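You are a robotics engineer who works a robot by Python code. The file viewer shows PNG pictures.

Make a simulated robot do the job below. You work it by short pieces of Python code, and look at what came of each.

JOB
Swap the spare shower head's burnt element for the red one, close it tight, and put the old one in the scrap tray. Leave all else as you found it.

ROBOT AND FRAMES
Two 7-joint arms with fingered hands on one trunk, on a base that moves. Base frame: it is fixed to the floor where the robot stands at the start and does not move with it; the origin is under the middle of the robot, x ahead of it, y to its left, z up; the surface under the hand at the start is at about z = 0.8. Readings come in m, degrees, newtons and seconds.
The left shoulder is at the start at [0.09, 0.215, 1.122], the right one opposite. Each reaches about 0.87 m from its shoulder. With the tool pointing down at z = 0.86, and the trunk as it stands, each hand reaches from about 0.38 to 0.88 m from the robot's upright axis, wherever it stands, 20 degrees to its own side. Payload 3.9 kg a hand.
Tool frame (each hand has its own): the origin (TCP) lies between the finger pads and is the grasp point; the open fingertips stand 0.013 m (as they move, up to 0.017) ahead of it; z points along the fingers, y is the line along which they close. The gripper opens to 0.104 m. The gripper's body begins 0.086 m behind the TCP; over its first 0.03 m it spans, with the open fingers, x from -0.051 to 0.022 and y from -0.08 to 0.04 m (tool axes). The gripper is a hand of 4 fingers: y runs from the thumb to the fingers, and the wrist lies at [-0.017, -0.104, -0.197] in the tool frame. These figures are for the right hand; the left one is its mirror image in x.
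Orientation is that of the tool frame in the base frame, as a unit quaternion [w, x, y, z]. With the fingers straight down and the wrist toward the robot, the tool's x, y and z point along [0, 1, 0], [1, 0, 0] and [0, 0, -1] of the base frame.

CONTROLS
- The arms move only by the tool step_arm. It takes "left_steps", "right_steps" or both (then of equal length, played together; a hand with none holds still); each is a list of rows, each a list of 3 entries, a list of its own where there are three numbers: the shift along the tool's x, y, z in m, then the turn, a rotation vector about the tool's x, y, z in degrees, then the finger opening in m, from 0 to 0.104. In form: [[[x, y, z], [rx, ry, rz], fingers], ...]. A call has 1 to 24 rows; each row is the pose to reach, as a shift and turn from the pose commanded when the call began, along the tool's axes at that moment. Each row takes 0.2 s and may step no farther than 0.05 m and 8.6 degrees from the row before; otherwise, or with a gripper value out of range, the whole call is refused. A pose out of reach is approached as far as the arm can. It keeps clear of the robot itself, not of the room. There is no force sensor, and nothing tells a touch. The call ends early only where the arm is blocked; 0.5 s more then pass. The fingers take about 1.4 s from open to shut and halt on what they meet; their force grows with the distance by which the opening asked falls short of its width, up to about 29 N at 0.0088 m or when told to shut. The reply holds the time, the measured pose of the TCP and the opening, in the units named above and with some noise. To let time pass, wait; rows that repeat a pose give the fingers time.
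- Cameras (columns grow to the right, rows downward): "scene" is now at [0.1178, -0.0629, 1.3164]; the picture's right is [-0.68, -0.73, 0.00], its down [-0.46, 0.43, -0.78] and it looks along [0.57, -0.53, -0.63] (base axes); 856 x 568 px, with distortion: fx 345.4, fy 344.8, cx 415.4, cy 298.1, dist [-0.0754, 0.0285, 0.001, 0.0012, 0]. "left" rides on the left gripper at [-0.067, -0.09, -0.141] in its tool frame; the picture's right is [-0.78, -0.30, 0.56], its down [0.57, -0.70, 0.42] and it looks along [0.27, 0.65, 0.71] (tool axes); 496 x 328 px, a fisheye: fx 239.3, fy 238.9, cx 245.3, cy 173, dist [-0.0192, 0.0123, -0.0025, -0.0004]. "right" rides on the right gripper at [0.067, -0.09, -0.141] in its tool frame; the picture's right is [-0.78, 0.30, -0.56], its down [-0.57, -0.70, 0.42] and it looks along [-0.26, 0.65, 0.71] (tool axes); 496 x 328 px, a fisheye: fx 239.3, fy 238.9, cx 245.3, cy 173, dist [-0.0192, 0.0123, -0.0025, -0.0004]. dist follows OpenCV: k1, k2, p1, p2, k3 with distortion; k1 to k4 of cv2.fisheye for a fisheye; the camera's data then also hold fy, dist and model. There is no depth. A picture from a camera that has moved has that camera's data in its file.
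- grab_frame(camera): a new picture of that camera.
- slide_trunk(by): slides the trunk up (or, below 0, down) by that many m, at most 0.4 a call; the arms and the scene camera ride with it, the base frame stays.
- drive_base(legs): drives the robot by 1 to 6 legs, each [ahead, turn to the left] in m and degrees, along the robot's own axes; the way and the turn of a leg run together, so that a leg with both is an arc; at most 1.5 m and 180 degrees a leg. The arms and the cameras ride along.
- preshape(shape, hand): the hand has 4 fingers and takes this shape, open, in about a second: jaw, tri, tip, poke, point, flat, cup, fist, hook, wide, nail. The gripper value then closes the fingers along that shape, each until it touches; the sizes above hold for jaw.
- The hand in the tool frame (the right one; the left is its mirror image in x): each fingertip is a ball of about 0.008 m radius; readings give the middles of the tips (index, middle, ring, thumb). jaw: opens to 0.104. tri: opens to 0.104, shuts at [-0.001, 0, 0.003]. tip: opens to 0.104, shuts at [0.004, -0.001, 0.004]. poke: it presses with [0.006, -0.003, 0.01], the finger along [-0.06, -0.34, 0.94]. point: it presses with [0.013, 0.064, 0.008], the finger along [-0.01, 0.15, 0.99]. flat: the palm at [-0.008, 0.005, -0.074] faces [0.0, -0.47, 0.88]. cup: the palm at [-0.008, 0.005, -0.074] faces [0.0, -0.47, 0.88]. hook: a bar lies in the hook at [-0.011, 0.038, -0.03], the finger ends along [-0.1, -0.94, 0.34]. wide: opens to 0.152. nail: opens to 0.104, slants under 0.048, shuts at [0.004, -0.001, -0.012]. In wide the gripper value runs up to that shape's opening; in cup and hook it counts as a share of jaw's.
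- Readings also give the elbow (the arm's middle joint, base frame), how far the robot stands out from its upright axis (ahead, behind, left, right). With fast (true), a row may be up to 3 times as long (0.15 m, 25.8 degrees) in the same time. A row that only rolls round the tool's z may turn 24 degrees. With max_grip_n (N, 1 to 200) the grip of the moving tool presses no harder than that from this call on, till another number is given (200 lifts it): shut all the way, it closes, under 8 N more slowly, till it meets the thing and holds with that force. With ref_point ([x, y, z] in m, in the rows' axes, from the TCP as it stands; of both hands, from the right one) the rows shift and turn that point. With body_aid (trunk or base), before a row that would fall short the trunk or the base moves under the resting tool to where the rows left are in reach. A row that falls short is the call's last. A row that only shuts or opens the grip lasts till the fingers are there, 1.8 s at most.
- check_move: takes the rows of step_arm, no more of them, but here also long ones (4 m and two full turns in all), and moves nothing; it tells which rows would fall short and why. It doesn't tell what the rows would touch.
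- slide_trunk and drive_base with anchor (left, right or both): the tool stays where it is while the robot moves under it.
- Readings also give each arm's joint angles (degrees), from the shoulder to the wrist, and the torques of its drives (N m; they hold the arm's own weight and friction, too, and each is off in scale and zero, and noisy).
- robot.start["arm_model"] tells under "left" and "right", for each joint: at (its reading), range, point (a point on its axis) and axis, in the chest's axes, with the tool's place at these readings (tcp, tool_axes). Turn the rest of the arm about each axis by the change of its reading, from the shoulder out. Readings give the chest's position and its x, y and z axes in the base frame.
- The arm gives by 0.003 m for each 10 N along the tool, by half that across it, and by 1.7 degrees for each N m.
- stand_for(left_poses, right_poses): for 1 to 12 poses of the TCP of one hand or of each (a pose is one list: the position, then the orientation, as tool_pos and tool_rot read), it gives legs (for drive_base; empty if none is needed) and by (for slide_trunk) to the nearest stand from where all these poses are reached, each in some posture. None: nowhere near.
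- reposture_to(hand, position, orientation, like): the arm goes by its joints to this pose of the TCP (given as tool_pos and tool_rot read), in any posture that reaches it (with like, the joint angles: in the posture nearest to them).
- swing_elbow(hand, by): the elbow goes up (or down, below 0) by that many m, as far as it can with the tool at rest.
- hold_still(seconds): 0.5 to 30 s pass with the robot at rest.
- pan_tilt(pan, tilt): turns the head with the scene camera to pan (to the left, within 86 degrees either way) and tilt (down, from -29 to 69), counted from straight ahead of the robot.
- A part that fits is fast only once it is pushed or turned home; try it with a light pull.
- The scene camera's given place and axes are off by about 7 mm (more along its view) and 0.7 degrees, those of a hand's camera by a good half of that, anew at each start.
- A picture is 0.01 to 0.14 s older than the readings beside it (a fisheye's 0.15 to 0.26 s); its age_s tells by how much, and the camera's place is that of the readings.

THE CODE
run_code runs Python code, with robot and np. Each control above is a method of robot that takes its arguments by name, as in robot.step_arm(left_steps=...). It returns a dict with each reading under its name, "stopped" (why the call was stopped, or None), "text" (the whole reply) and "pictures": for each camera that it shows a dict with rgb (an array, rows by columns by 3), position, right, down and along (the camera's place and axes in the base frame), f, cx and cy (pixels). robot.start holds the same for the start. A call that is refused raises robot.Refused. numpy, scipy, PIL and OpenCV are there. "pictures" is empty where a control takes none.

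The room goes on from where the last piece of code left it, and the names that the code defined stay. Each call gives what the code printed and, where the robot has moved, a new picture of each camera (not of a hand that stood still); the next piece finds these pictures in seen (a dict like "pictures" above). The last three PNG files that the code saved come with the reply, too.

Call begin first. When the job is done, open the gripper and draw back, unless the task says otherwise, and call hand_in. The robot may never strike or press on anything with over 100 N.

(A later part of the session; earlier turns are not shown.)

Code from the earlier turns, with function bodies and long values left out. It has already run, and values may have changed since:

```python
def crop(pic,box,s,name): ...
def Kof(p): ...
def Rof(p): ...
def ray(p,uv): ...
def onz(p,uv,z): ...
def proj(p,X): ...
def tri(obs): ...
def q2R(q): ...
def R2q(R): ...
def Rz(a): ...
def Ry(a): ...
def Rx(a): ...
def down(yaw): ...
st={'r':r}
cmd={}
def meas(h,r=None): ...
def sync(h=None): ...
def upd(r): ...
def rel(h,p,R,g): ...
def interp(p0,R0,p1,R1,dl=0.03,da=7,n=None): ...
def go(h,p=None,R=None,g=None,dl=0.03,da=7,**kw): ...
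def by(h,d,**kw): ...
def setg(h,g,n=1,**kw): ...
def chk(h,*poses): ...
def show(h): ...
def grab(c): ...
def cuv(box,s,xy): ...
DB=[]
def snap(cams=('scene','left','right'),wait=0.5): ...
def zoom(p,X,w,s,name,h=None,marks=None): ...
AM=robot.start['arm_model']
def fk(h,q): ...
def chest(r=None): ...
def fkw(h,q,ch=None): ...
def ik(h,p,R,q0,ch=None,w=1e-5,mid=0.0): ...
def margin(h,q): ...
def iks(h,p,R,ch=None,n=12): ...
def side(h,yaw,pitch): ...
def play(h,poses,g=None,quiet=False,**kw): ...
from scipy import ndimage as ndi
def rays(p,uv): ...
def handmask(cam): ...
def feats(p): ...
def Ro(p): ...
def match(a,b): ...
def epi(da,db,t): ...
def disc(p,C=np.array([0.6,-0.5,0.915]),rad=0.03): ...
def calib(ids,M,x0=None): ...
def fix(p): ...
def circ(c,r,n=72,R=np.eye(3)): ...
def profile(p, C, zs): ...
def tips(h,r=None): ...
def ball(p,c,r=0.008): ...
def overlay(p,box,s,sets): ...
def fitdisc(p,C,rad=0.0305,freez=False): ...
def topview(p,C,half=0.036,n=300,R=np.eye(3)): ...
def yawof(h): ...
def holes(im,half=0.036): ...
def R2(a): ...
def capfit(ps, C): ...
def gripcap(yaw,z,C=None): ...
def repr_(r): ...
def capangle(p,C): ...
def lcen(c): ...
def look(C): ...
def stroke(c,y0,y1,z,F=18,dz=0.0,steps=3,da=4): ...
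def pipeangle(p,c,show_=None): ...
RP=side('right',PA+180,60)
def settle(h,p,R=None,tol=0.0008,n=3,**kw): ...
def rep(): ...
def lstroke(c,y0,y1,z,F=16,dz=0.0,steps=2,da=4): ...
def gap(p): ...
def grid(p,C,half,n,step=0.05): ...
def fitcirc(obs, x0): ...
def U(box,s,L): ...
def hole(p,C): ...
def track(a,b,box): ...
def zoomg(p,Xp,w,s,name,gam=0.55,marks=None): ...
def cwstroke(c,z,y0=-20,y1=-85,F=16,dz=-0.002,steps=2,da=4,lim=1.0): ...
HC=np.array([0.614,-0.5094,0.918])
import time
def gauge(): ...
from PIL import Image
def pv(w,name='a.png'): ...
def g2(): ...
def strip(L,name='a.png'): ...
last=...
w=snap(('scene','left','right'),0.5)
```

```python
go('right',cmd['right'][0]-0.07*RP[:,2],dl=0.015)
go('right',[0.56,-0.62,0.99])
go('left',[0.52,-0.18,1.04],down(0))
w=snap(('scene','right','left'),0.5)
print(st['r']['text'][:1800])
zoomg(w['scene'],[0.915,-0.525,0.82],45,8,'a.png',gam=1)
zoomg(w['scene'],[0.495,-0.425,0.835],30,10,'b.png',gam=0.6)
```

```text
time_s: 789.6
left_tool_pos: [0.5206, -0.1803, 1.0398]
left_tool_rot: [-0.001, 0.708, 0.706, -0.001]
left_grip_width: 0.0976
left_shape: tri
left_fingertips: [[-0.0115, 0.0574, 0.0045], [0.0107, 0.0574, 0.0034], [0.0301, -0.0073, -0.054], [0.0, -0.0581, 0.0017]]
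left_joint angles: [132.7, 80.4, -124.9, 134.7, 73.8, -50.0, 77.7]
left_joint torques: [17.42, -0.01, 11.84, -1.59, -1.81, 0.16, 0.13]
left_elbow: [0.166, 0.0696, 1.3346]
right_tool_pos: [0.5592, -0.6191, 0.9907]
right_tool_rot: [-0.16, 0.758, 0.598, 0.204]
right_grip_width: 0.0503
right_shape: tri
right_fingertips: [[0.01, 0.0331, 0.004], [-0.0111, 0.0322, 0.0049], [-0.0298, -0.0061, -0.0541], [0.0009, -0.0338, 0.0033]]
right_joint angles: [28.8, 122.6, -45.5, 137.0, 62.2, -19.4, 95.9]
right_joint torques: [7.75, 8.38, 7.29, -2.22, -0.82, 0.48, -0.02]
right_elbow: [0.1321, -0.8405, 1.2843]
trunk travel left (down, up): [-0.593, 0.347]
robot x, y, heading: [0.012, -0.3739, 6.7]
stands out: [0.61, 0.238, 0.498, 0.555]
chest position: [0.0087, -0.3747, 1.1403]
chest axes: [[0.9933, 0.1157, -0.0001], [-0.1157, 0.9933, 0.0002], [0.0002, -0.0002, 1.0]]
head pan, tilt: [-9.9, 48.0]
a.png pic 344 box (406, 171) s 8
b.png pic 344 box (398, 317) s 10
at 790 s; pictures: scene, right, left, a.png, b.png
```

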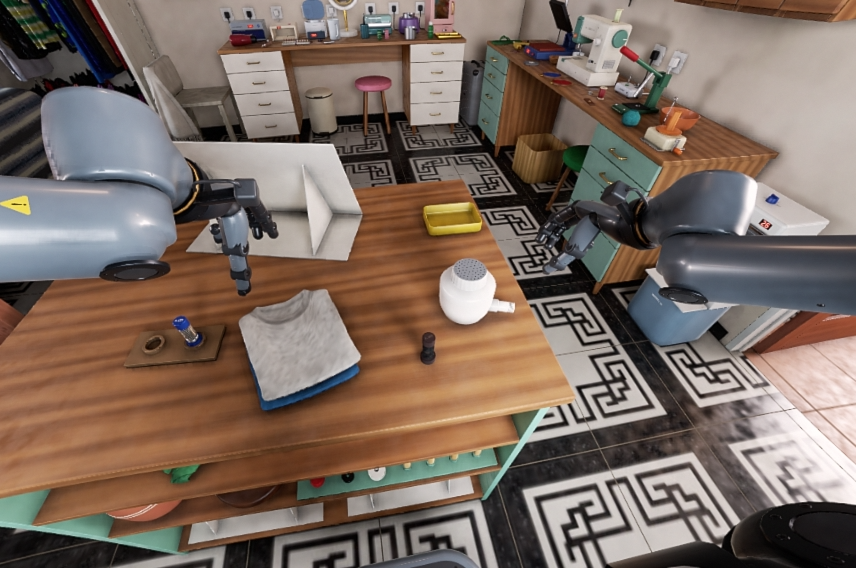

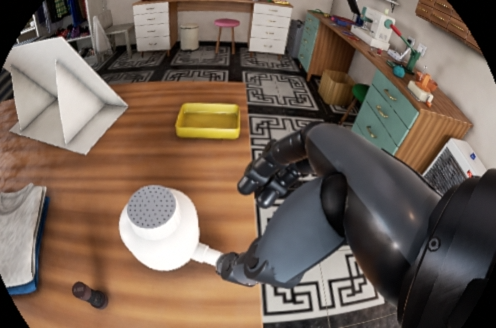

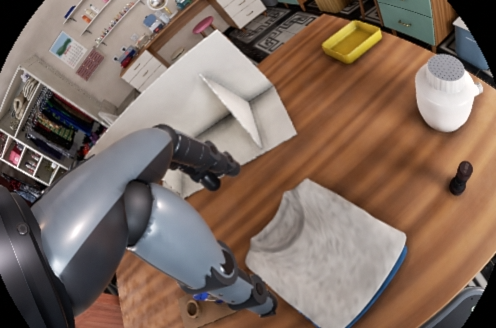

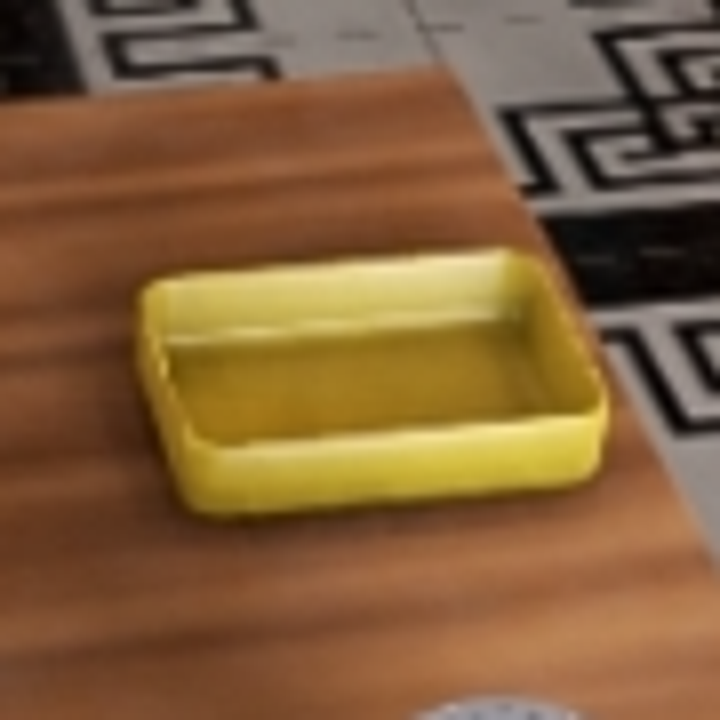

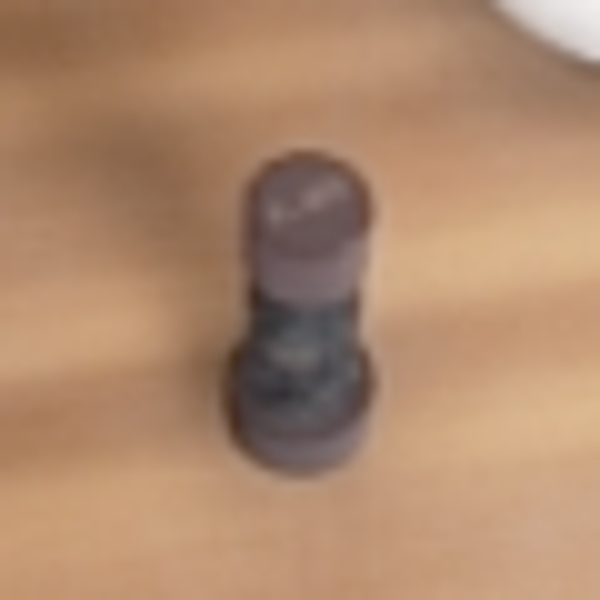

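```python
WT=w
zoomg(w['right'],[0.915,-0.525,0.82],45,8,'a.png',gam=1)
zoomg(w['left'],[0.915,-0.525,0.82],45,8,'b.png',gam=1)
print(AM['right']['range'])
for nm,p_,R_ in [('pick',[0.495,-0.425,0.85],side('right',60,45)),('pick',[0.495,-0.425,0.85],side('right',75,50)),('pickrev',[0.495,-0.425,0.85],side('right',90,130)),
   ('tray',[0.915,-0.525,0.82],side('right',135,135)),('tray',[0.915,-0.525,0.82],side('right',110,135)),('tray',[0.915,-0.525,0.82],side('right',45,45)),('tray',[0.915,-0.525,0.82],side('right',70,45))]:
    print(nm,np.round(R_[:,2],2));iks('right',p_,R_,n=8)
```

```text
a.png pic 345 box (162, 73) s 8
b.png pic 346 box (305, -6) s 8
[[-66.0, 170.0], [-23.0, 147.0], [-147.0, 147.0], [2.0, 144.0], [-164.0, 164.0], [-115.0, 115.0], [-172.0, 172.0]]
pick [ 0.35  0.61 -0.71]
[-19.  13. -32. 133. -20. -59.  83.] margin 11 elbow [ 0.0337 -0.6427  0.863 ]
[ -5.  45. -43. 135. -17. -62. 117.] margin 9 elbow [ 0.1236 -0.7759  0.9195]
[  92.   68. -139.  136.  -15.  -66. -168.] margin 4 elbow [ 0.3454 -0.7612  1.2075]
pick [ 0.17  0.62 -0.77]
[  -1.   52.  -16.  131. -151.   54.  -99.] margin 13 elbow [ 0.1529 -0.8081  0.957 ]
[-16.  10. -24. 135.   0. -65.  58.] margin 9 elbow [ 0.0522 -0.6317  0.8574]
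[  4.  61. -45. 136.  -0. -52. 113.] margin 8 elbow [ 0.1706 -0.8252  0.9859]
[ 101.   72. -146.  133.  -22.  -47. -172.] margin 0 elbow [ 0.3295 -0.7679  1.241 ]
pickrev [-0.   -0.64 -0.77]
[ 110.   28. -116.  101. -109.   87.  -91.] margin 28 elbow [ 0.3962 -0.5486  1.2588]
[   8.   -9.  -38.  101.  -57. -102.   16.] margin 13 elbow [ 0.1557 -0.5138  0.8637]
[ -0. -18. -27. 119. 115.  94. 172.] margin 0 elbow [ 0.118  -0.4841  0.8692]
tray [ 0.5  -0.5  -0.71]
tray [ 0.24 -0.66 -0.71]
tray [ 0.5   0.5  -0.71]
tray [ 0.24  0.66 -0.71]
at 790 s; pictures: a.png, b.png
```

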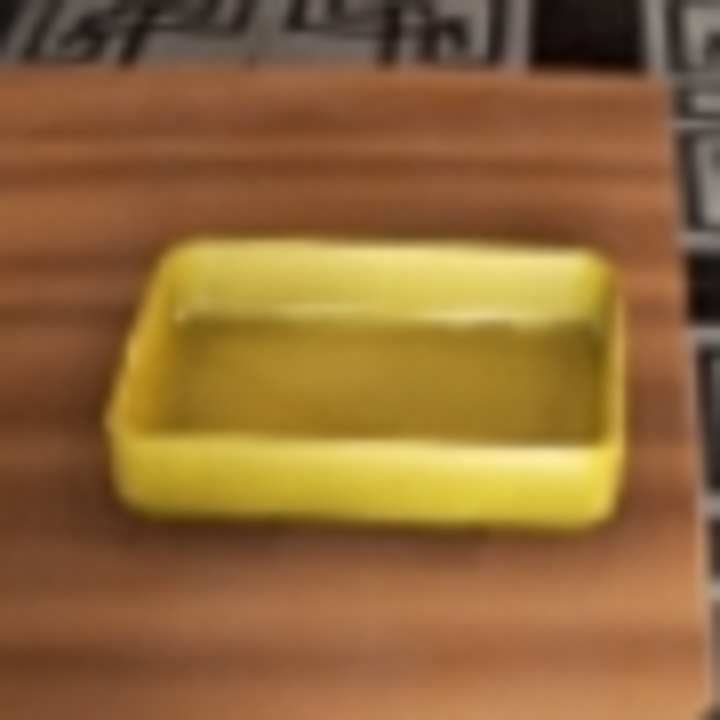

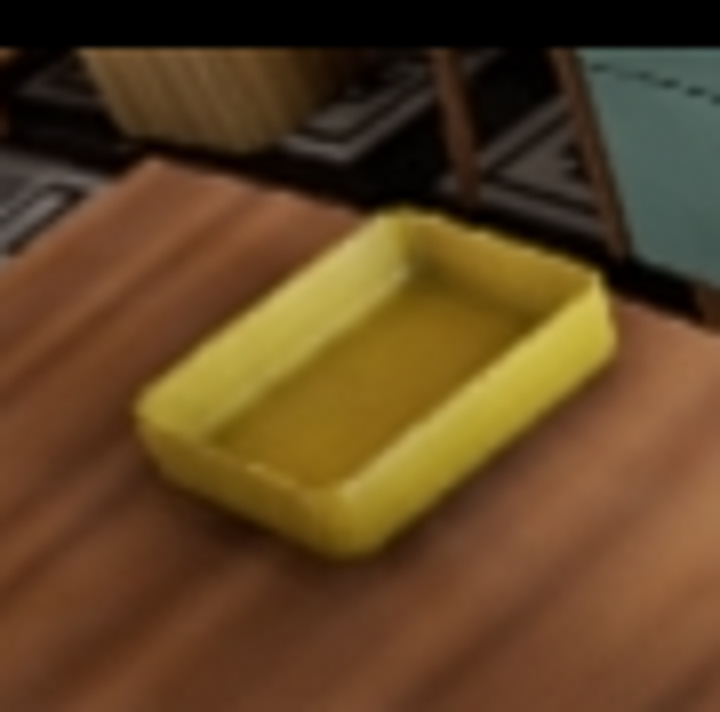

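```python
cs={'scene':((406,171),[(148,284),(520,248),(606,402),(200,448)]),'right':((162,73),[(178,243),(615,255),(620,440),(112,428)]),'left':((305,-6),[(138,408),(400,210),(600,278),(332,492)])}
TC=[]
for k in range(4):
    o=[(fix(WT[c]),np.array(cs[c][0])+(np.array(cs[c][1][k])+0.5)/8-0.5) for c in cs];t_=tri(o);print(t_);TC.append(t_[0])
TC=np.array(TC);print(TC.mean(0),np.linalg.norm(TC[0]-TC[1]),np.linalg.norm(TC[1]-TC[2]),np.degrees(np.arctan2(*(TC[0]+TC[3]-TC[1]-TC[2])[1::-1])))
# table's front edge
for uv in ((573,402),(400,432),(200,465),(30,491)): print(onz(fix(WT['scene']),np.array(uv,float),0.8))
```

```text
(array([ 0.9551, -0.456 ,  0.8292]), [0.0008, 0.0018, 0.002])
(array([ 0.969 , -0.5884,  0.8293]), [0.0033, 0.0026, 0.003])
(array([ 0.8792, -0.5988,  0.8273]), [0.0017, 0.002, 0.0029])
(array([ 0.8586, -0.4638,  0.8316]), [0.0007, 0.0018, 0.0014])
[ 0.9155 -0.5267  0.8293] 0.13311000809837478 0.09039109244882086 97.36162585753247
[ 0.3886 -0.6643  0.8   ]
[ 0.3586 -0.3672  0.8   ]
[ 0.3229 -0.0591  0.8   ]
[0.3016 0.1789 0.8   ]
at 790 s; pictures: none, as the robot has not moved
```

```python
c0,Rc0=chest();hd=np.radians(6.7);fw=np.array([np.cos(hd),np.sin(hd),0])
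rgm=np.array(AM['right']['range']);rs_=np.random.RandomState(1)
seeds=[np.array(s,float) for s in ([45,72,-42,120,60,-72,40],[60,40,-60,50,60,-40,60],[60,40,-60,50,120,-40,0],[90,40,-100,50,-100,60,-90],[30,20,-20,50,0,-20,90],[60,50,-60,50,150,-50,90])]
def best(p,R,ch):
    o=[]
    for s in seeds:
        q,e=ik('right',np.array(p),R,s,ch,w=0,mid=0.003);o.append((round(e,3),-round(margin('right',q)),tuple(np.round(q).astype(int).tolist())))
    return sorted(o)[0]
t0=time.time()
for dx,dz in ((0.05,0),(0.05,-0.08)):
    ch=(c0+dx*fw+[0,0,dz],Rc0);print(dx,dz)
    for yaw,pit in ((97,135),(120,135),(140,135),(160,140),(97,45),(60,45),(30,45),(7,35)):
        print('  ',yaw,pit,best([0.9155,-0.527,0.82],side('right',yaw,pit),ch))
print(time.time()-t0)
```

```text
0.05 0
   97 135 (np.float64(0.02), -6, (80, 10, -141, 21, 82, -44, 45))
   120 135 (np.float64(0.0), -35, (65, 25, -74, 37, 20, -41, 22))
   140 135 (np.float64(0.0), -48, (58, 34, -65, 50, 26, -29, -1))
   160 140 (np.float64(0.0), -54, (56, 40, -64, 56, 53, -16, -39))
   97 45 (np.float64(0.04), -19, (63, 28, -23, 21, 91, -45, -8))
   60 45 (np.float64(0.0), -48, (49, 34, -46, 50, 39, -25, 84))
   30 45 (np.float64(0.0), -44, (47, 23, -38, 47, -5, -47, 128))
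   7 35 (np.float64(0.0), -23, (50, 0, 20, 47, 121, 51, -54))
0.05 -0.08
   97 135 (np.float64(0.006), -16, (86, 12, -131, 21, 81, -51, 35))
   120 135 (np.float64(0.0), -49, (67, 32, -66, 51, 23, -51, 15))
   140 135 (np.float64(0.0), -60, (62, 42, -63, 62, 33, -38, -5))
   160 140 (np.float64(0.0), -65, (64, 50, -70, 67, 55, -21, -32))
   97 45 (np.float64(0.025), -19, (69, 31, -25, 21, 91, -52, -4))
   60 45 (np.float64(0.0), -61, (56, 47, -58, 63, 45, -30, 95))
   30 45 (np.float64(0.0), -49, (49, 29, -38, 60, 3, -58, 123))
   7 35 (np.float64(0.0), -36, (90, 31, -111, 42, -128, 58, -14))
24.457483768463135
at 790 s; pictures: none, as the robot has not moved
```

```python
qn=np.array(st['r']['right_joint angles'])
el=tri([(fix(WT['scene']),np.array(cuv((398,317),10,(309,205)))),(fix(WT['right']),np.array([79.5,288.5])),(fix(WT['left']),np.array([466,167.]))]);print(el)
for yaw,pit in ((80,55),(100,55),(110,55),(100,65)):
    R_=side('right',yaw,pit);p_=np.array([0.495,-0.425,0.852])
    print(yaw,pit,chk('right',(p_+[0,-0.03,0.13],R_),(p_-0.05*R_[:,2],R_),(p_,R_))[:420])
    for dz in (0,0.1):
        q,e=ik('right',p_,R_,np.array([45,72,-42,120,60,-72,40.]),(c0+[0,0,dz],Rc0),w=1e-5,mid=0.003);print('   ',dz,np.round(q),round(e,4),fkw('right',q,(c0+[0,0,dz],Rc0))[2][3])
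```

```text
(array([ 0.495 , -0.4241,  0.8657]), [0.0008, 0.0005, 0.0007])
80 55 right hand would fall short: row 3 (row 3: joint 1, 7 at its end (1 is at the shoulder); short by 0.036 m and 0.0 degrees; another posture of the arm reaches the last pose; with body_aid the robot looks for a place from which the rows are in reach)
right fingertips at the last pose, as now bent (base frame): [[0.529, -0.421, 0.854], [0.526, -0.437, 0.842], [0.478, -0.479, 0.879], [0.462, -0.417, 0.85]]
    0 [  0.  51. -36. 137.   9. -59.  91.] 0.0001 [ 0.1531 -0.7978  0.9453]
    0.1 [ -5.  45. -42. 122.  -3. -45.  92.] 0.0 [ 0.1248 -0.7769  1.0205]
100 55 every row is in reach
right fingertips at the last pose, as now bent (base frame): [[0.526, -0.409, 0.854], [0.529, -0.426, 0.842], [0.498, -0.481, 0.879], [0.461, -0.429, 0.85]]
    0 [  7.  65. -35. 134.  36. -43.  72.] 0.0 [ 0.1842 -0.8327  1.0048]
    0.1 [ -1.  49. -37. 122.  30. -38.  59.] 0.0 [ 0.1474 -0.7922  1.0382]
110 55 every row is in reach
right fingertips at the last pose, as now bent (base frame): [[0.522, -0.404, 0.854], [0.528, -0.42, 0.842], [0.507, -0.48, 0.879], [0.462, -0.434, 0.85]]
    0 [  8.  62. -30. 132.  54. -44.  52.] 0.0 [ 0.1901 -0.8273  0.9989]
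    0.1 [  6.  56. -40. 120.  47. -34.  46.] 0.0 [ 0.1815 -0.809   1.0677]
100 65 every row is in reach
right fingertips at the last pose, as now bent (base frame): [[0.526, -0.409, 0.853], [0.529, -0.428, 0.844], [0.497, -0.476, 0.888], [0.461, -0.429, 0.85]]
    0 [  7.  53. -32. 136.  30. -61.  64.] 0.0001 [ 0.1846 -0.8012  0.9594]
    0.1 [  5.  52. -43. 123.  19. -46.  67.] 0.0 [ 0.1718 -0.7952  1.0478]
at 790 s; pictures: scene
```

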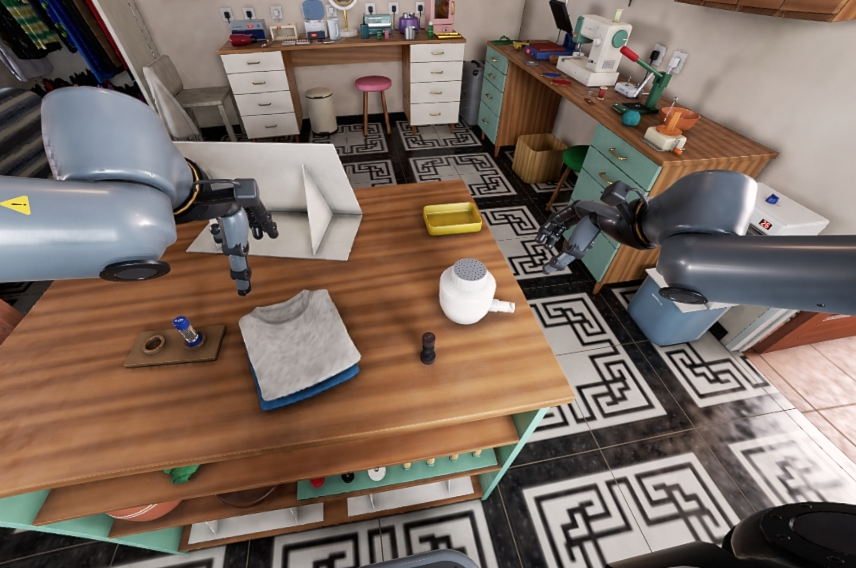

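```python
upd(robot.slide_trunk(by=0.06));sync('left');sync('right')
RE=side('right',92,50);PE=np.array([0.495,-0.4265,0.843])
print(chk('right',(PE+[0,-0.02,0.15],RE),(PE+[0,-0.01,0.06],RE),(PE,RE))[:500])
go('right',PE+[0,-0.02,0.15],RE,g=0.05);print(st['r']['stopped'])
go('right',PE+[0,-0.01,0.06],RE,dl=0.02);print(st['r']['stopped'],st['r']['right_joint angles'],st['r']['right_elbow'])
w=snap(('scene','right','left'),0.5);rep()
```

```text
every row is in reach
right fingertips at the last pose, as now bent (base frame): [[0.526, -0.414, 0.846], [0.526, -0.43, 0.833], [0.488, -0.483, 0.865], [0.459, -0.424, 0.841]]
None
None [18.2, 80.5, -56.6, 132.4, 9.7, -26.3, 112.6] [0.2061, -0.8559, 1.1411]
L [ 0.5204 -0.1801  1.1004] err [ 0.4 -0.9  0.1] yaw -0.2 [-0.1  0.1  0. ] g 0.0976 [16.72, 0.02, 11.86, -1.67, -1.85, 0.26, 0.1] | R [-0.2 -1.2 -1.1] [0.  0.3 0.4] 0.0503
at 795 s; pictures: scene, right, left
```

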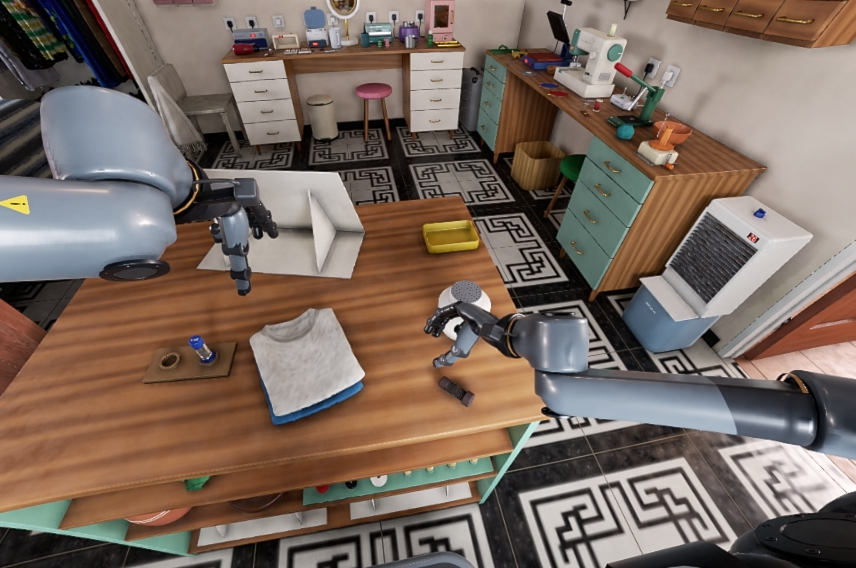

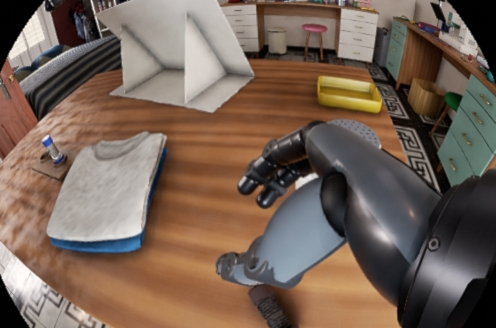

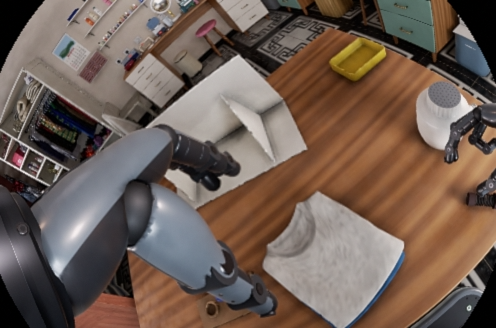

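```python
w1=w
w=snap(('scene','right','left'),0)
for q_ in (w1['scene'],seen['scene'],w['scene']):
    q_=dict(q_);q_['cam']='scene'
    g_=q_['rgb'][365:420,425:490].astype(float);m_=(g_[...,0]<95)&(g_[...,0]-g_[...,2]<35);ys,xs=np.nonzero(m_);print(len(xs),xs.mean()+425,ys.mean()+365)
print(onz(fix(w['scene']),np.array([456.,391.]),0.812))
zoomg(w['scene'],onz(fix(w['scene']),np.array([456.,391.]),0.812),40,9,'a.png',gam=0.6)
```

```text
410 454.809756097561 389.6390243902439
411 454.7615571776156 389.54014598540147
413 454.864406779661 389.60290556900725
[ 0.4483 -0.4746  0.812 ]
a.png pic 350 box (415, 350) s 9
at 795 s; pictures: a.png
```

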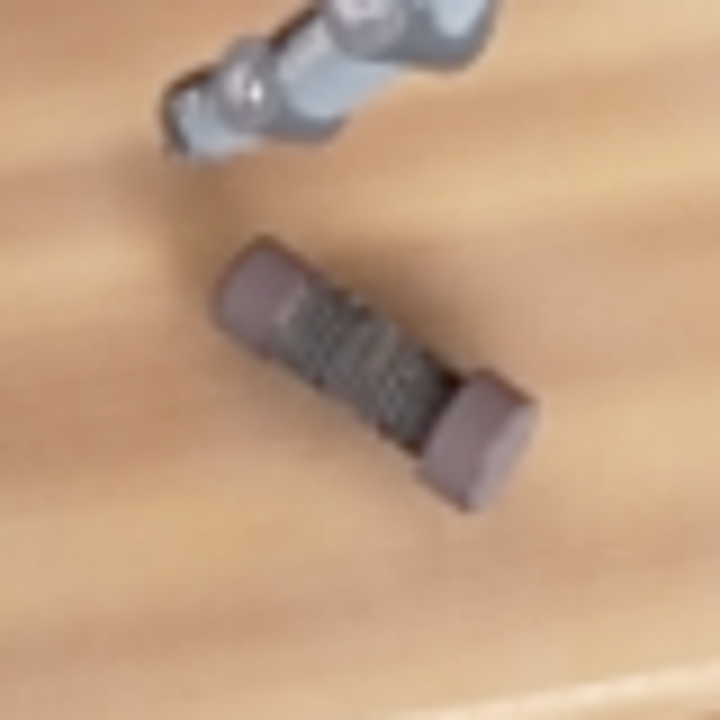

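```python
go('right',cmd['right'][0]+[0,-0.01,0.08],dl=0.012)
w=snap(('scene','right','left'),0.5);rep();print(st['r']['right_joint angles'])
print(capfit([w['scene'],w['left']],[0.612,-0.507,0.9125]),capfit([WT['scene'],WT['left']],[0.612,-0.507,0.9125]),capfit([WT['right'],WT['left']],[0.612,-0.507,0.9125]))
zoomg(w['left'],[0.612,-0.507,0.86],55,6,'a.png',gam=1)
```

```text
L [ 0.5203 -0.1801  1.1004] err [ 0.3 -0.9  0.1] yaw -0.2 [-0.1  0.1  0. ] g 0.0976 [16.74, 0.52, 11.61, -1.64, -1.89, 0.21, 0.09] | R [-1.7  1.3  0.1] [0.  0.3 0.4] 0.0503
[25.3, 93.8, -52.4, 142.1, 24.6, -26.6, 112.3]
((array([ 0.5964, -0.4884,  0.9454]), [0.005, 0.005]), [('ang 19', 0.74), ('ang 22', 2.89)]) ((array([ 0.6105, -0.509 ,  0.9123]), [0.0006, 0.0006]), [('ang 22', 4.08), ('ang 22', 3.49)]) ((array([ 0.6112, -0.5094,  0.9117]), [0.0008, 0.0008]), [('ang 22', 4.79), ('ang 22', 3.49)])
a.png pic 355 box (385, 57) s 6
at 798 s; pictures: scene, right, a.png
```

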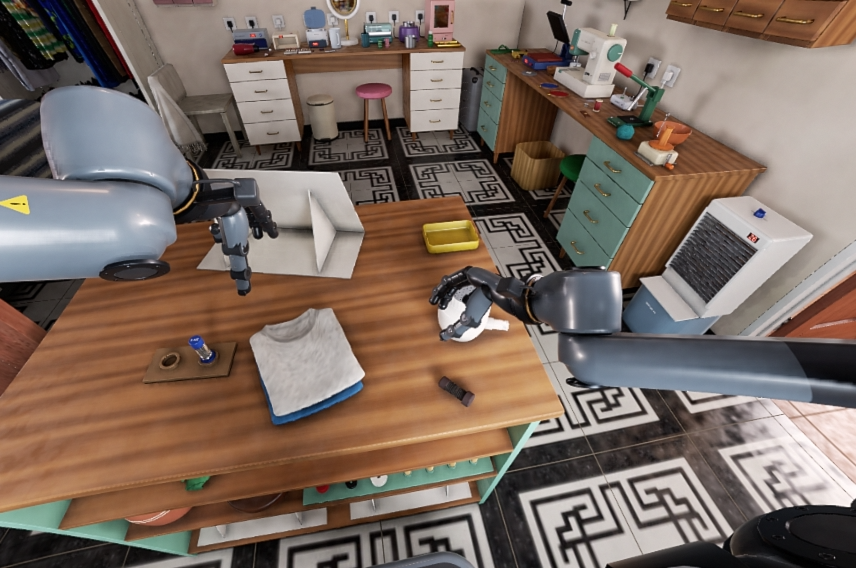

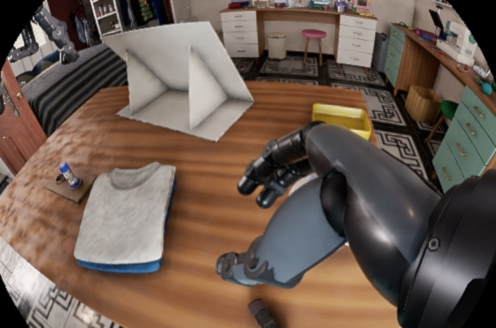

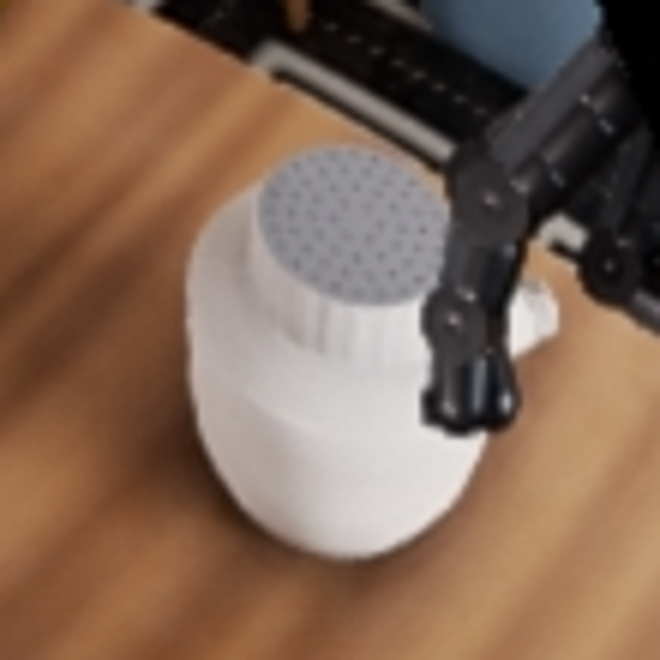

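```python
print(capangle(w['left'],[0.612,-0.507,0.9125]),capangle(WT['left'],[0.612,-0.507,0.9125]))
def elem(p,C=(0.448,-0.475),z=0.812):
    im=topview(p,[C[0],C[1],z],0.06,480);g_=im.astype(float);m_=ndi.binary_opening(ndi.binary_fill_holes(ndi.binary_closing((g_[...,0]<115)&(g_[...,0]-g_[...,2]<38),iterations=3)),iterations=4)
    lab,n_=ndi.label(m_);m_=lab==lab[240,240];ys,xs=np.nonzero(m_);Pq=np.c_[C[0]+0.06-ys*0.12/479,C[1]+0.06-xs*0.12/479]
    c_=Pq.mean(0);u_=np.linalg.svd(Pq-c_,full_matrices=False)[2][0];u_*=np.sign(u_[0]);t_=(Pq-c_)@u_
    print('centre',c_,'mid',c_+u_*(t_.max()+t_.min())/2,'dir',np.degrees(np.arctan2(u_[1],u_[0])),'len',np.ptp(t_));return im
Image.fromarray(np.hstack([elem(w['scene']),topview(w['right'],[0.448,-0.475,0.812],0.06,480),topview(w['left'],[0.448,-0.475,0.812],0.06,480)])).save('a.png')
c0,Rc0=chest();qn=np.array(st['r']['right_joint angles'])
for yaw in (-42,138):
    print(yaw,chk('right',([0.47,-0.5,0.98],down(48)),([0.448,-0.475,0.95],down(yaw)),([0.448,-0.475,0.816],down(yaw)))[:330]);iks('right',[0.448,-0.475,0.816],down(yaw),n=8)
```

```text
('ang 22', array([ 0.6095, -0.5093]), 2.89) ('ang 22', array([ 0.6097, -0.5082]), 3.49)
centre [ 0.45   -0.4733] mid [ 0.4503 -0.473 ] dir 47.09704912177631 len 0.07014564643810162
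-42 every row is in reach
right fingertips at the last pose, as now bent (base frame): [[0.477, -0.488, 0.812], [0.463, -0.504, 0.812], [0.421, -0.492, 0.87], [0.422, -0.451, 0.813]]
[  90.   48. -112.  115. -125.   82.  -35.] margin 29 elbow [ 0.3988 -0.669   1.2429]
[-12.  -3. -34. 115. -44. -95.  69.] margin 20 elbow [ 0.0638 -0.5628  0.9123]
[  56.   56.  -96.  131.   30. -101.  145.] margin 13 elbow [ 0.3428 -0.7497  1.1225]
138 every row is in reach
right fingertips at the last pose, as now bent (base frame): [[0.415, -0.459, 0.812], [0.429, -0.444, 0.812], [0.472, -0.456, 0.87], [0.471, -0.497, 0.813]]
[ 56.  62. -82.  88. -60.  68.  71.] margin 47 elbow [ 0.3316 -0.773   1.1454]
[ 47.  62. -63. 109. 108. -73. -86.] margin 35 elbow [ 0.315  -0.7825  1.1243]
at 798 s; pictures: scene, a.png
```

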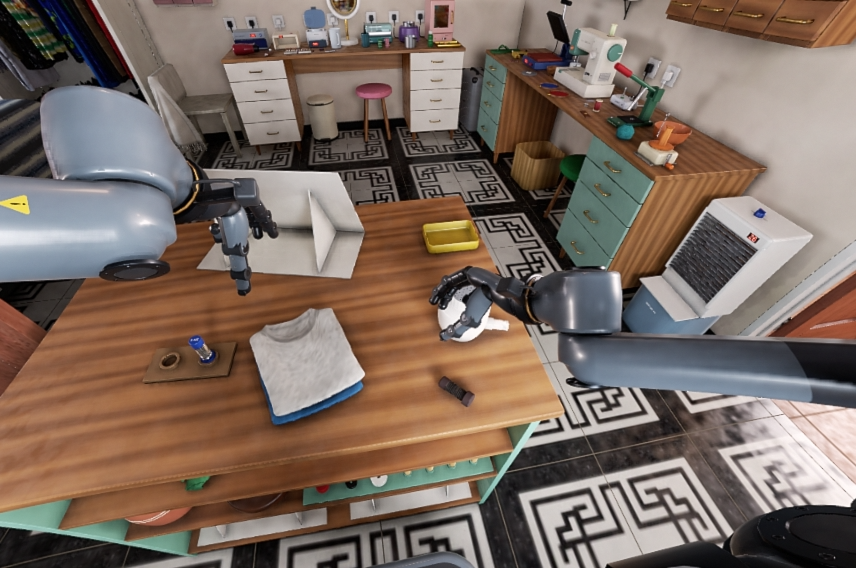

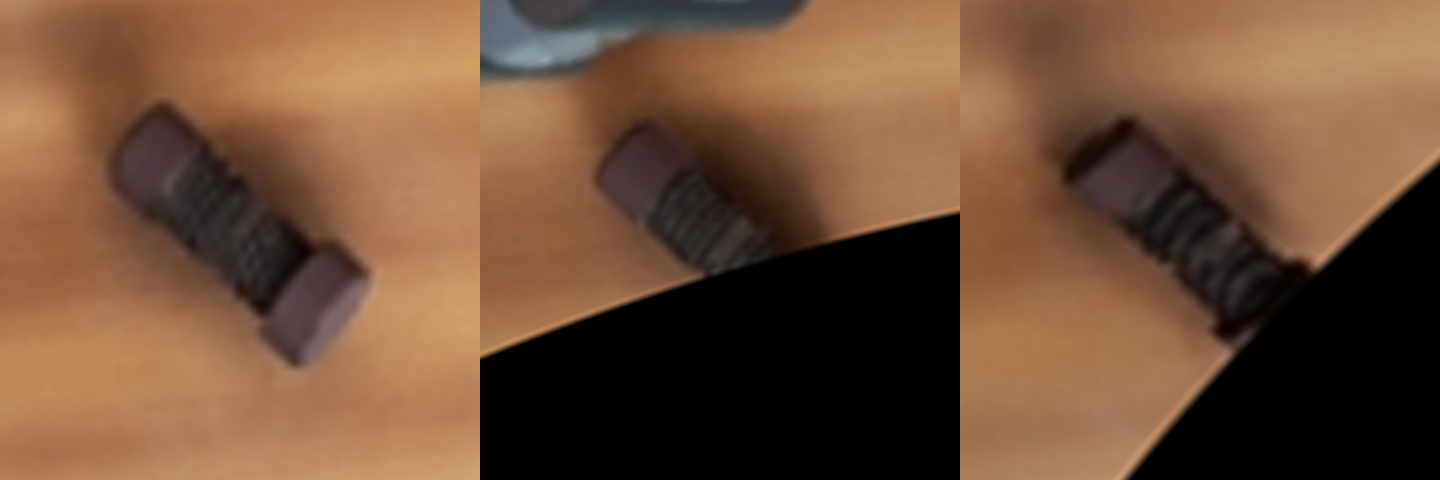

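```python
PL=np.array([0.4487,-0.4737,0.816])
print(chk('right',(PL+[0,0,0.15],down(-43)),(PL+[0,0,0.05],down(-43)),(PL,down(-43)))[:300])
ok=go('right',PL+[0,0,0.15],down(-43),g=0.05,dl=0.015,da=4);print(ok,st['r']['right_joint angles'])
if ok:
    ok=go('right',PL+[0,0,0.06],dl=0.012);print(ok,st['r']['right_joint angles'],st['r']['right_elbow'])
w=snap(('scene','right','left'),0.5);rep()
Image.fromarray(np.hstack([topview(w[c],PL*[1,1,0]+[0,0,0.812],0.06,480) for c in ('scene','right','left')])).save('a.png')
```

```text
right hand would fall short: row 1 (row 1: the arm would meet the robot's body; short by 0.005 m and 6.0 degrees; another posture of the arm reaches the last pose; with body_aid the robot looks for a place from which the rows are in reach)
right fingertips at the last pose, as now bent (base frame):
MSG:  {'right hand out of reach, approached as far as the arm can': "row 15 (row 15: the arm would meet the robot's body; short by 0.006 m and 6.0 degrees)"}
FAR OFF
right pos [ 0.4533 -0.47    0.9683] err(mm) [4.6 3.7 2.3] rot err [ 4.2 -1.3  4.8] grip 0.0503 q [3.5, -7.1, -31.8, 129.3, -42.8, -115.6, 52.9] elb [0.1403, -0.5287, 0.9153]
time_s: 802.2
left_tool_pos: [0.5206, -0.1801, 1.1006]
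left_tool_rot: [-0.001, 0.708, 0.706, -0.001]
left_grip_width: 0.0976
left_shape: tri
left_fingertips: [[-0.0115, 0.0574, 0.0045], [0.0107, 0.0574, 0.0034], [0.0301, -0.0073, -0.054], [0.0, -0.0581, 0.0017]]
left_joint angles: [132.5, 80.4, -124.6, 134.7, 73.7, -50.0, 77.7]
left_joint torques: [16.97, 0.37, 11.7, -1.54, -1.85, 0.18, 0.11]
left_elbow: [0.1682, 0.0684, 1.3956]
right_tool_pos: [0.4533, -0.47, 0.9683]
right_tool_rot: [-0.029, 0.899, 0.437, 0.025]
right_grip_width: 0.0503
right_shape: tri
right_fingertips: [[0.01, 0.0331, 0.004], [-0.0111, 0.0322, 0.0049], [-0.0298, -0.0061, -0.0541], [0.0009, -0.0338, 0.0033]]
right_joint angles: [3.5, -7.1, -31.8, 129.3, -42.8, -115.6, 52.9]
right_joint torques: [7.58, -3.71, -0.91, 5.93, -0.84, 0.61, 0.01]
right_elbow: [0.1403, -0.5287, 0.9153]
right hand out of reach, approached as far as the arm can: row 15 (row 15: the arm would meet the robot's body; short by 0.006 m and 6.0 degrees)
right joints allow a turn about the tool's z of: [0.0, -300.0]
trunk travel left (down, up): [-0.653, 0.287]
robot x, y, heading: [0.012, -0.3739, 6.7]
stands out: [0.61, 0.238, 0.498, 0.285]
chest position: [0.0095, -0.3758, 1.2011]
chest axes: [[0.9933, 0.1157, -0.0001], [-0.1157, 0.9933, 0.0001], [0.0001, -0.0001, 1.0]]
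head pan, tilt: [-9.9, 48.0]
False [3.5, -7.1, -31.8, 129.3, -42.8, -115.6, 52.9]
L [ 0.5206 -0.18    1.1006] err [ 0.6 -0.8  0.3] yaw -0.2 [-0.1  0.1  0. ] g 0.0976 [16.86, 0.32, 11.52, -1.5, -1.82, 0.2, 0.02] | R [ 0.2  0.5 -0.2] [0. 0. 0.] 0.0503
at 803 s; pictures: scene, right, a.png
```

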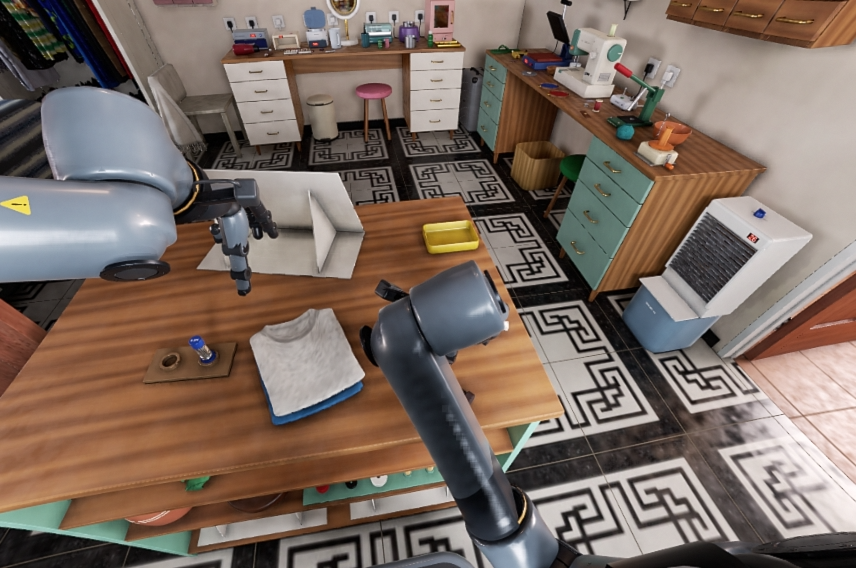

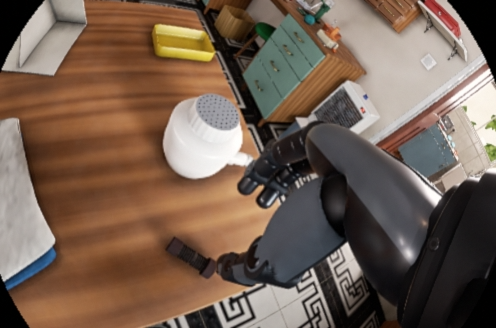

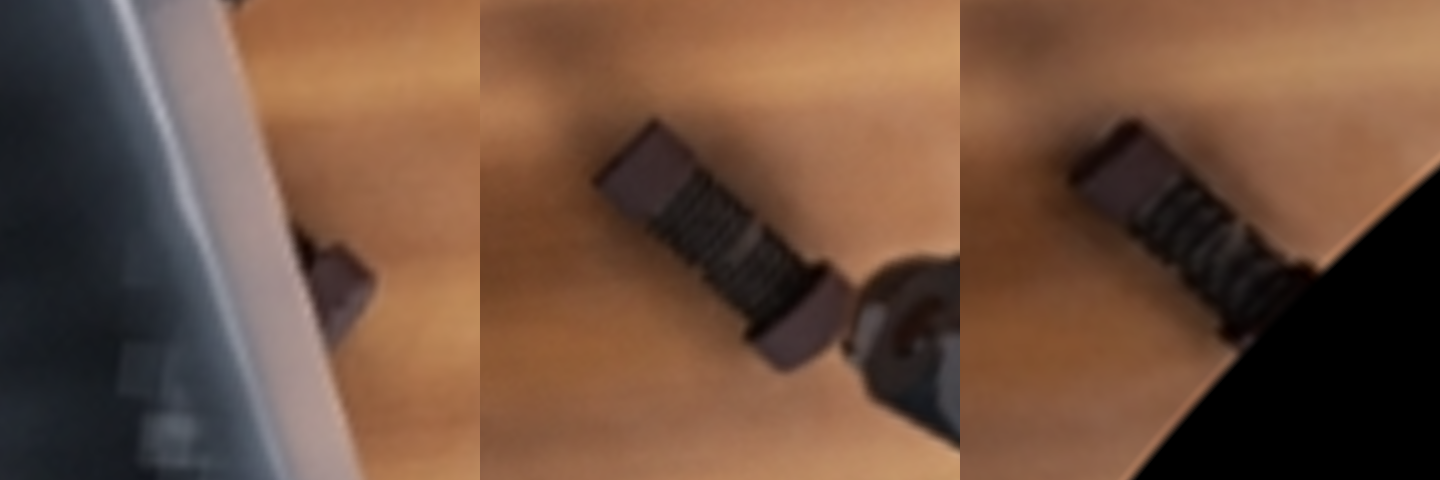

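```python
PL=np.array([0.4482,-0.4745,0.816])
def okchk(h,*poses):
    t_=chk(h,*poses);print(t_[:260]);return t_.startswith('every row')
if okchk('right',(PL+[0,0,0.09],down(-43)),(PL+[0,0,0.05],down(-43)),(PL,down(-43))):
    go('right',PL+[0,0,0.09],down(-43),dl=0.012,da=3);go('right',PL+[0,0,0.045],dl=0.01)
    print(st['r']['right_joint angles'],st['r']['right_elbow'])
    w=snap(('scene','right','left'),0.5);rep()
    Image.fromarray(np.hstack([topview(w[c],PL*[1,1,0]+[0,0,0.812],0.06,480) for c in ('scene','right','left')])).save('a.png')
```

```text
every row is in reach
right fingertips at the last pose, as now bent (base frame): [[0.478, -0.49, 0.812], [0.464, -0.505, 0.812], [0.422, -0.492, 0.869], [0.423, -0.451, 0.812]]
[-6.6, 0.9, -36.4, 119.7, -41.7, -104.7, 69.5] [0.0925, -0.5778, 0.9087]
L [ 0.5207 -0.1799  1.1006] err [ 0.7 -0.7  0.3] yaw -0.2 [-0.1  0.1  0. ] g 0.0976 [16.9, 0.16, 11.68, -1.54, -1.86, 0.21, 0.1] | R [ 0.4  0.1 -1.4] [-0.2 -0.2  0. ] 0.0503
at 807 s; pictures: scene, right, a.png
```

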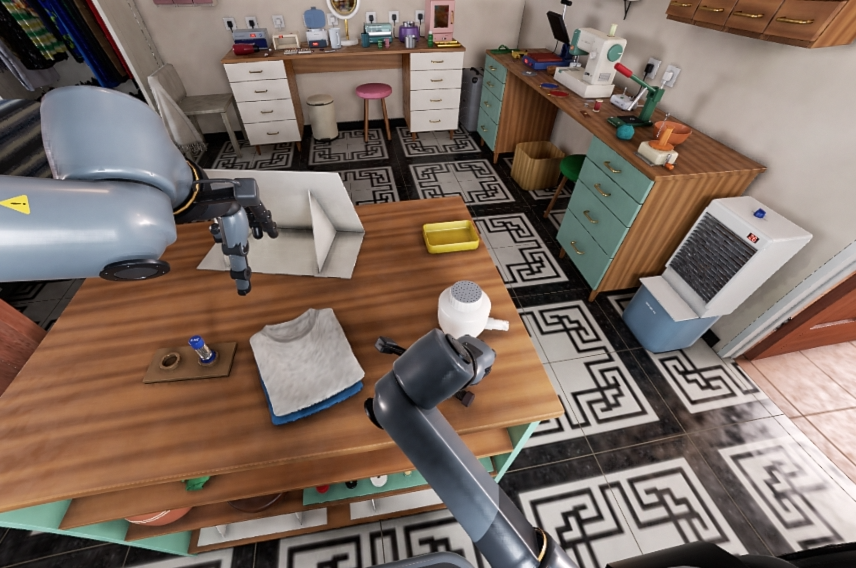

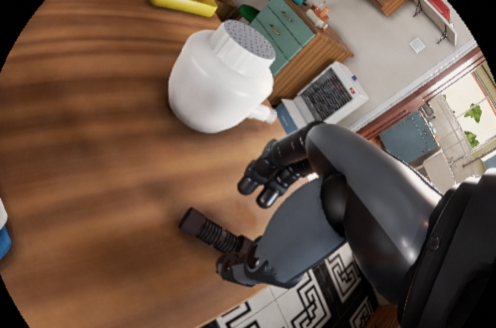

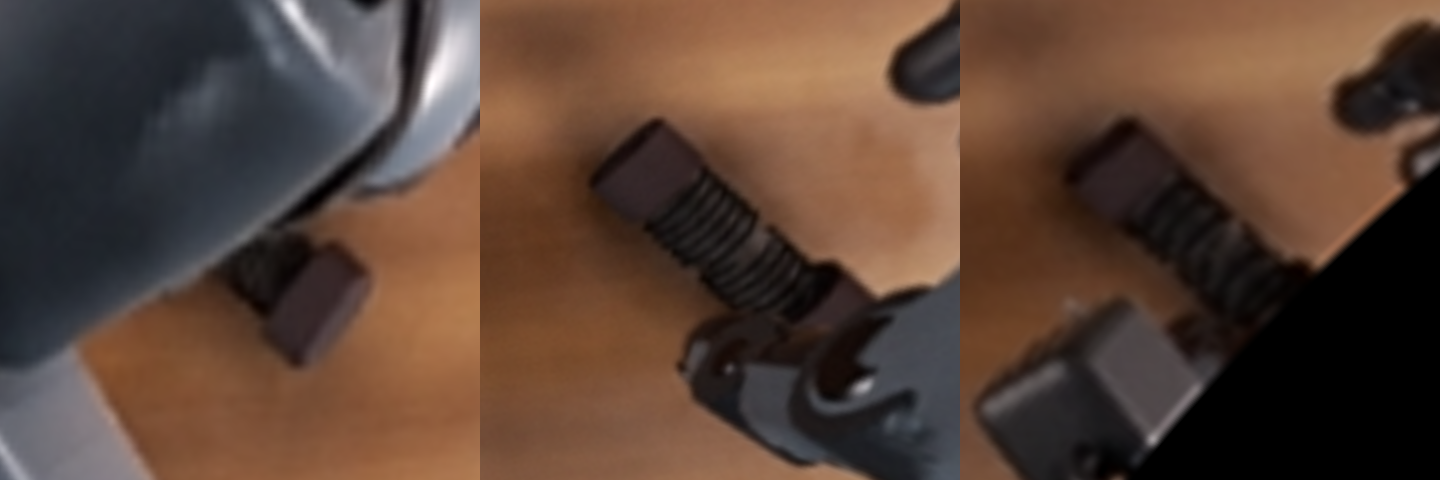

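```python
PL=np.array([0.4475,-0.476,0.817])
go('right',PL+[0,0,0.015],dl=0.01);print(settle('right',PL,tol=0.0012,n=2,dl=0.005))
setg('right',0.012,2,max_grip_n=4);rep();setg('right',0.008,2,max_grip_n=12);rep()
go('right',cmd['right'][0]+[0,0,0.04],dl=0.008)
w=snap(('scene','right','left'),0.5);rep()
zoomg(w['right'],meas('right')[0],70,5,'a.png',gam=0.6)
```

```text
[ 0.0005 -0.0014 -0.0012]
L [ 0.5206 -0.1798  1.1006] err [ 0.6 -0.6  0.3] yaw -0.2 [-0.1  0.1  0. ] g 0.0976 [16.65, 0.32, 11.5, -1.6, -1.86, 0.21, 0.1] | R [-0.9 -1.5 -2.1] [-0.3 -0.2  0.1] 0.014
L [ 0.5207 -0.1799  1.1006] err [ 0.7 -0.7  0.3] yaw -0.2 [-0.1  0.1  0. ] g 0.0976 [16.83, 0.19, 11.88, -1.27, -1.89, 0.17, 0.13] | R [-0.8 -1.5 -2.2] [-0.3 -0.2  0.1] 0.0145
L [ 0.5207 -0.1798  1.1006] err [ 0.7 -0.6  0.3] yaw -0.2 [-0.1  0.1  0. ] g 0.0976 [16.63, 0.14, 11.99, -1.61, -1.85, 0.2, 0.08] | R [-0.6 -1.3  0.4] [-0.3 -0.2  0.1] 0.0145
a.png pic 363 box (174, 151) s 5
at 814 s; pictures: scene, right, a.png
```

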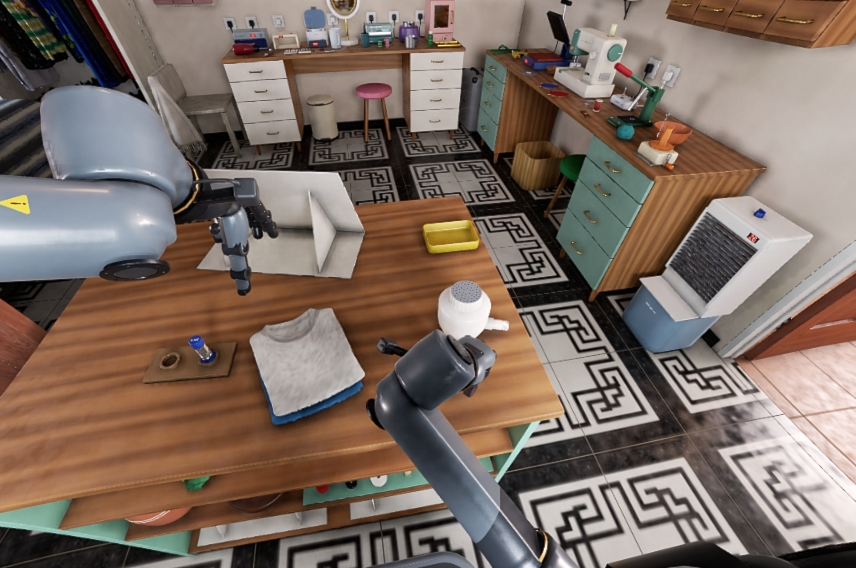

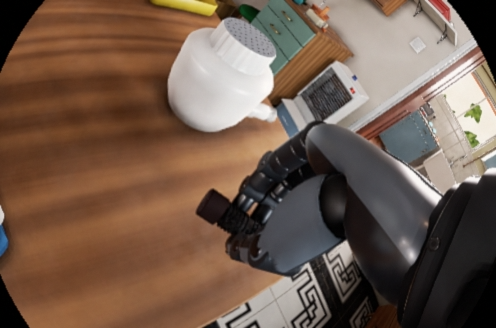

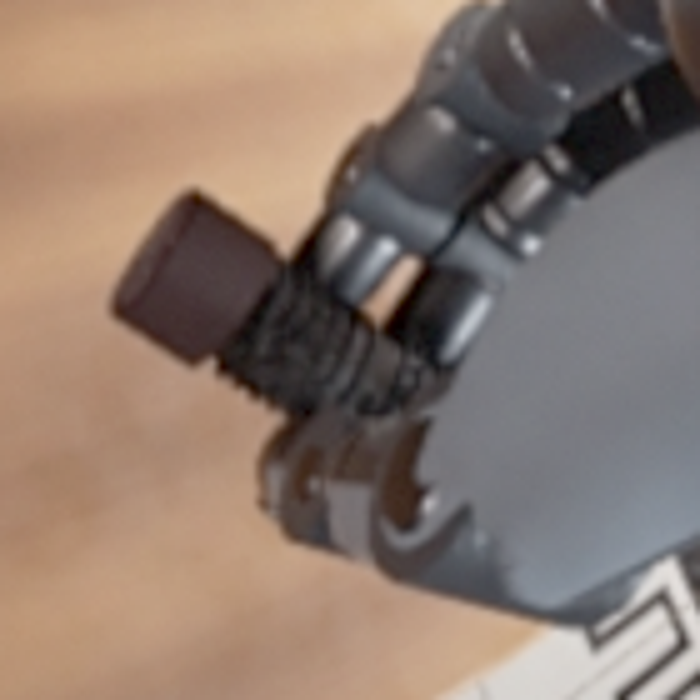

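```python
W1=([0.47,-0.44,0.93],down(-30));W2=([0.56,-0.39,0.98],down(0))
if okchk('right',W1,W2):
    go('right',*W1,dl=0.015,da=4);go('right',*W2,dl=0.02,da=5)
show('right');show('left')
c0,Rc0=chest()
for dx,dz in ((0,-0.12),(0.05,-0.06),(0.05,-0.12)):
    ch=(c0+dx*fw+[0,0,dz],Rc0)
    for yaw in (-25,7,35):
        q,e=ik('right',np.array([0.9155,-0.527,0.822]),down(yaw),np.array([60,40,-60,50,40,-60,60.]),ch,w=0,mid=0.003);print(dx,dz,yaw,np.round(q),round(e,4),fkw('right',q,ch)[2][3])
```

```text
every row is in reach
right fingertips at the last pose, as now bent (base frame): [[0.574, -0.382, 0.976], [0.573, -0.401, 0.976], [0.555, -0.42, 1.044], [0.542, -0.39, 0.977]]
right pos [ 0.5597 -0.3896  0.9814] err(mm) [-0.3  0.4  1.4] rot err [-0.  -0.   0.3] grip 0.0145 q [25.3, 7.0, -28.8, 115.9, -6.0, -105.4, 40.1] elb [0.2577, -0.5777, 0.9519]
left pos [ 0.5204 -0.1798  1.1007] err(mm) [ 0.4 -0.6  0.4] rot err [-0.1  0.1  0. ] grip 0.0976 q [132.5, 80.4, -124.6, 134.7, 73.8, -50.1, 77.6] elb [0.1703, 0.0687, 1.3913]
0 -0.12 -25 [  84.   20. -113.   21.   89.  -42.   65.] 0.0415 [ 0.4098 -0.5479  1.0567]
0 -0.12 7 [ 81.  25. -89.  21.  90. -36.  19.] 0.0385 [ 0.4115 -0.5694  1.0567]
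0 -0.12 35 [ 78.  27. -62.  21.  91. -41. -25.] 0.0556 [ 0.4116 -0.5853  1.0566]
0.05 -0.06 -25 [  80.   19. -112.   21.   88.  -44.   66.] 0.0119 [ 0.4551 -0.542   1.0923]
0.05 -0.06 7 [ 76.  24. -87.  21.  90. -37.  17.] 0.0089 [ 0.4569 -0.5668  1.0925]
0.05 -0.06 35 [ 73.  27. -59.  21.  91. -43. -29.] 0.0271 [ 0.4568 -0.5843  1.092 ]
0.05 -0.12 -25 [  85.   21. -106.   21.   88.  -51.   61.] 0.0043 [ 0.4599 -0.5413  1.0606]
0.05 -0.12 7 [ 81.  26. -83.  22.  89. -44.  14.] 0.0014 [ 0.4618 -0.5683  1.061 ]
0.05 -0.12 35 [ 78.  28. -58.  21.  91. -49. -28.] 0.0197 [ 0.4615 -0.5849  1.0595]
at 817 s; pictures: scene, right
```

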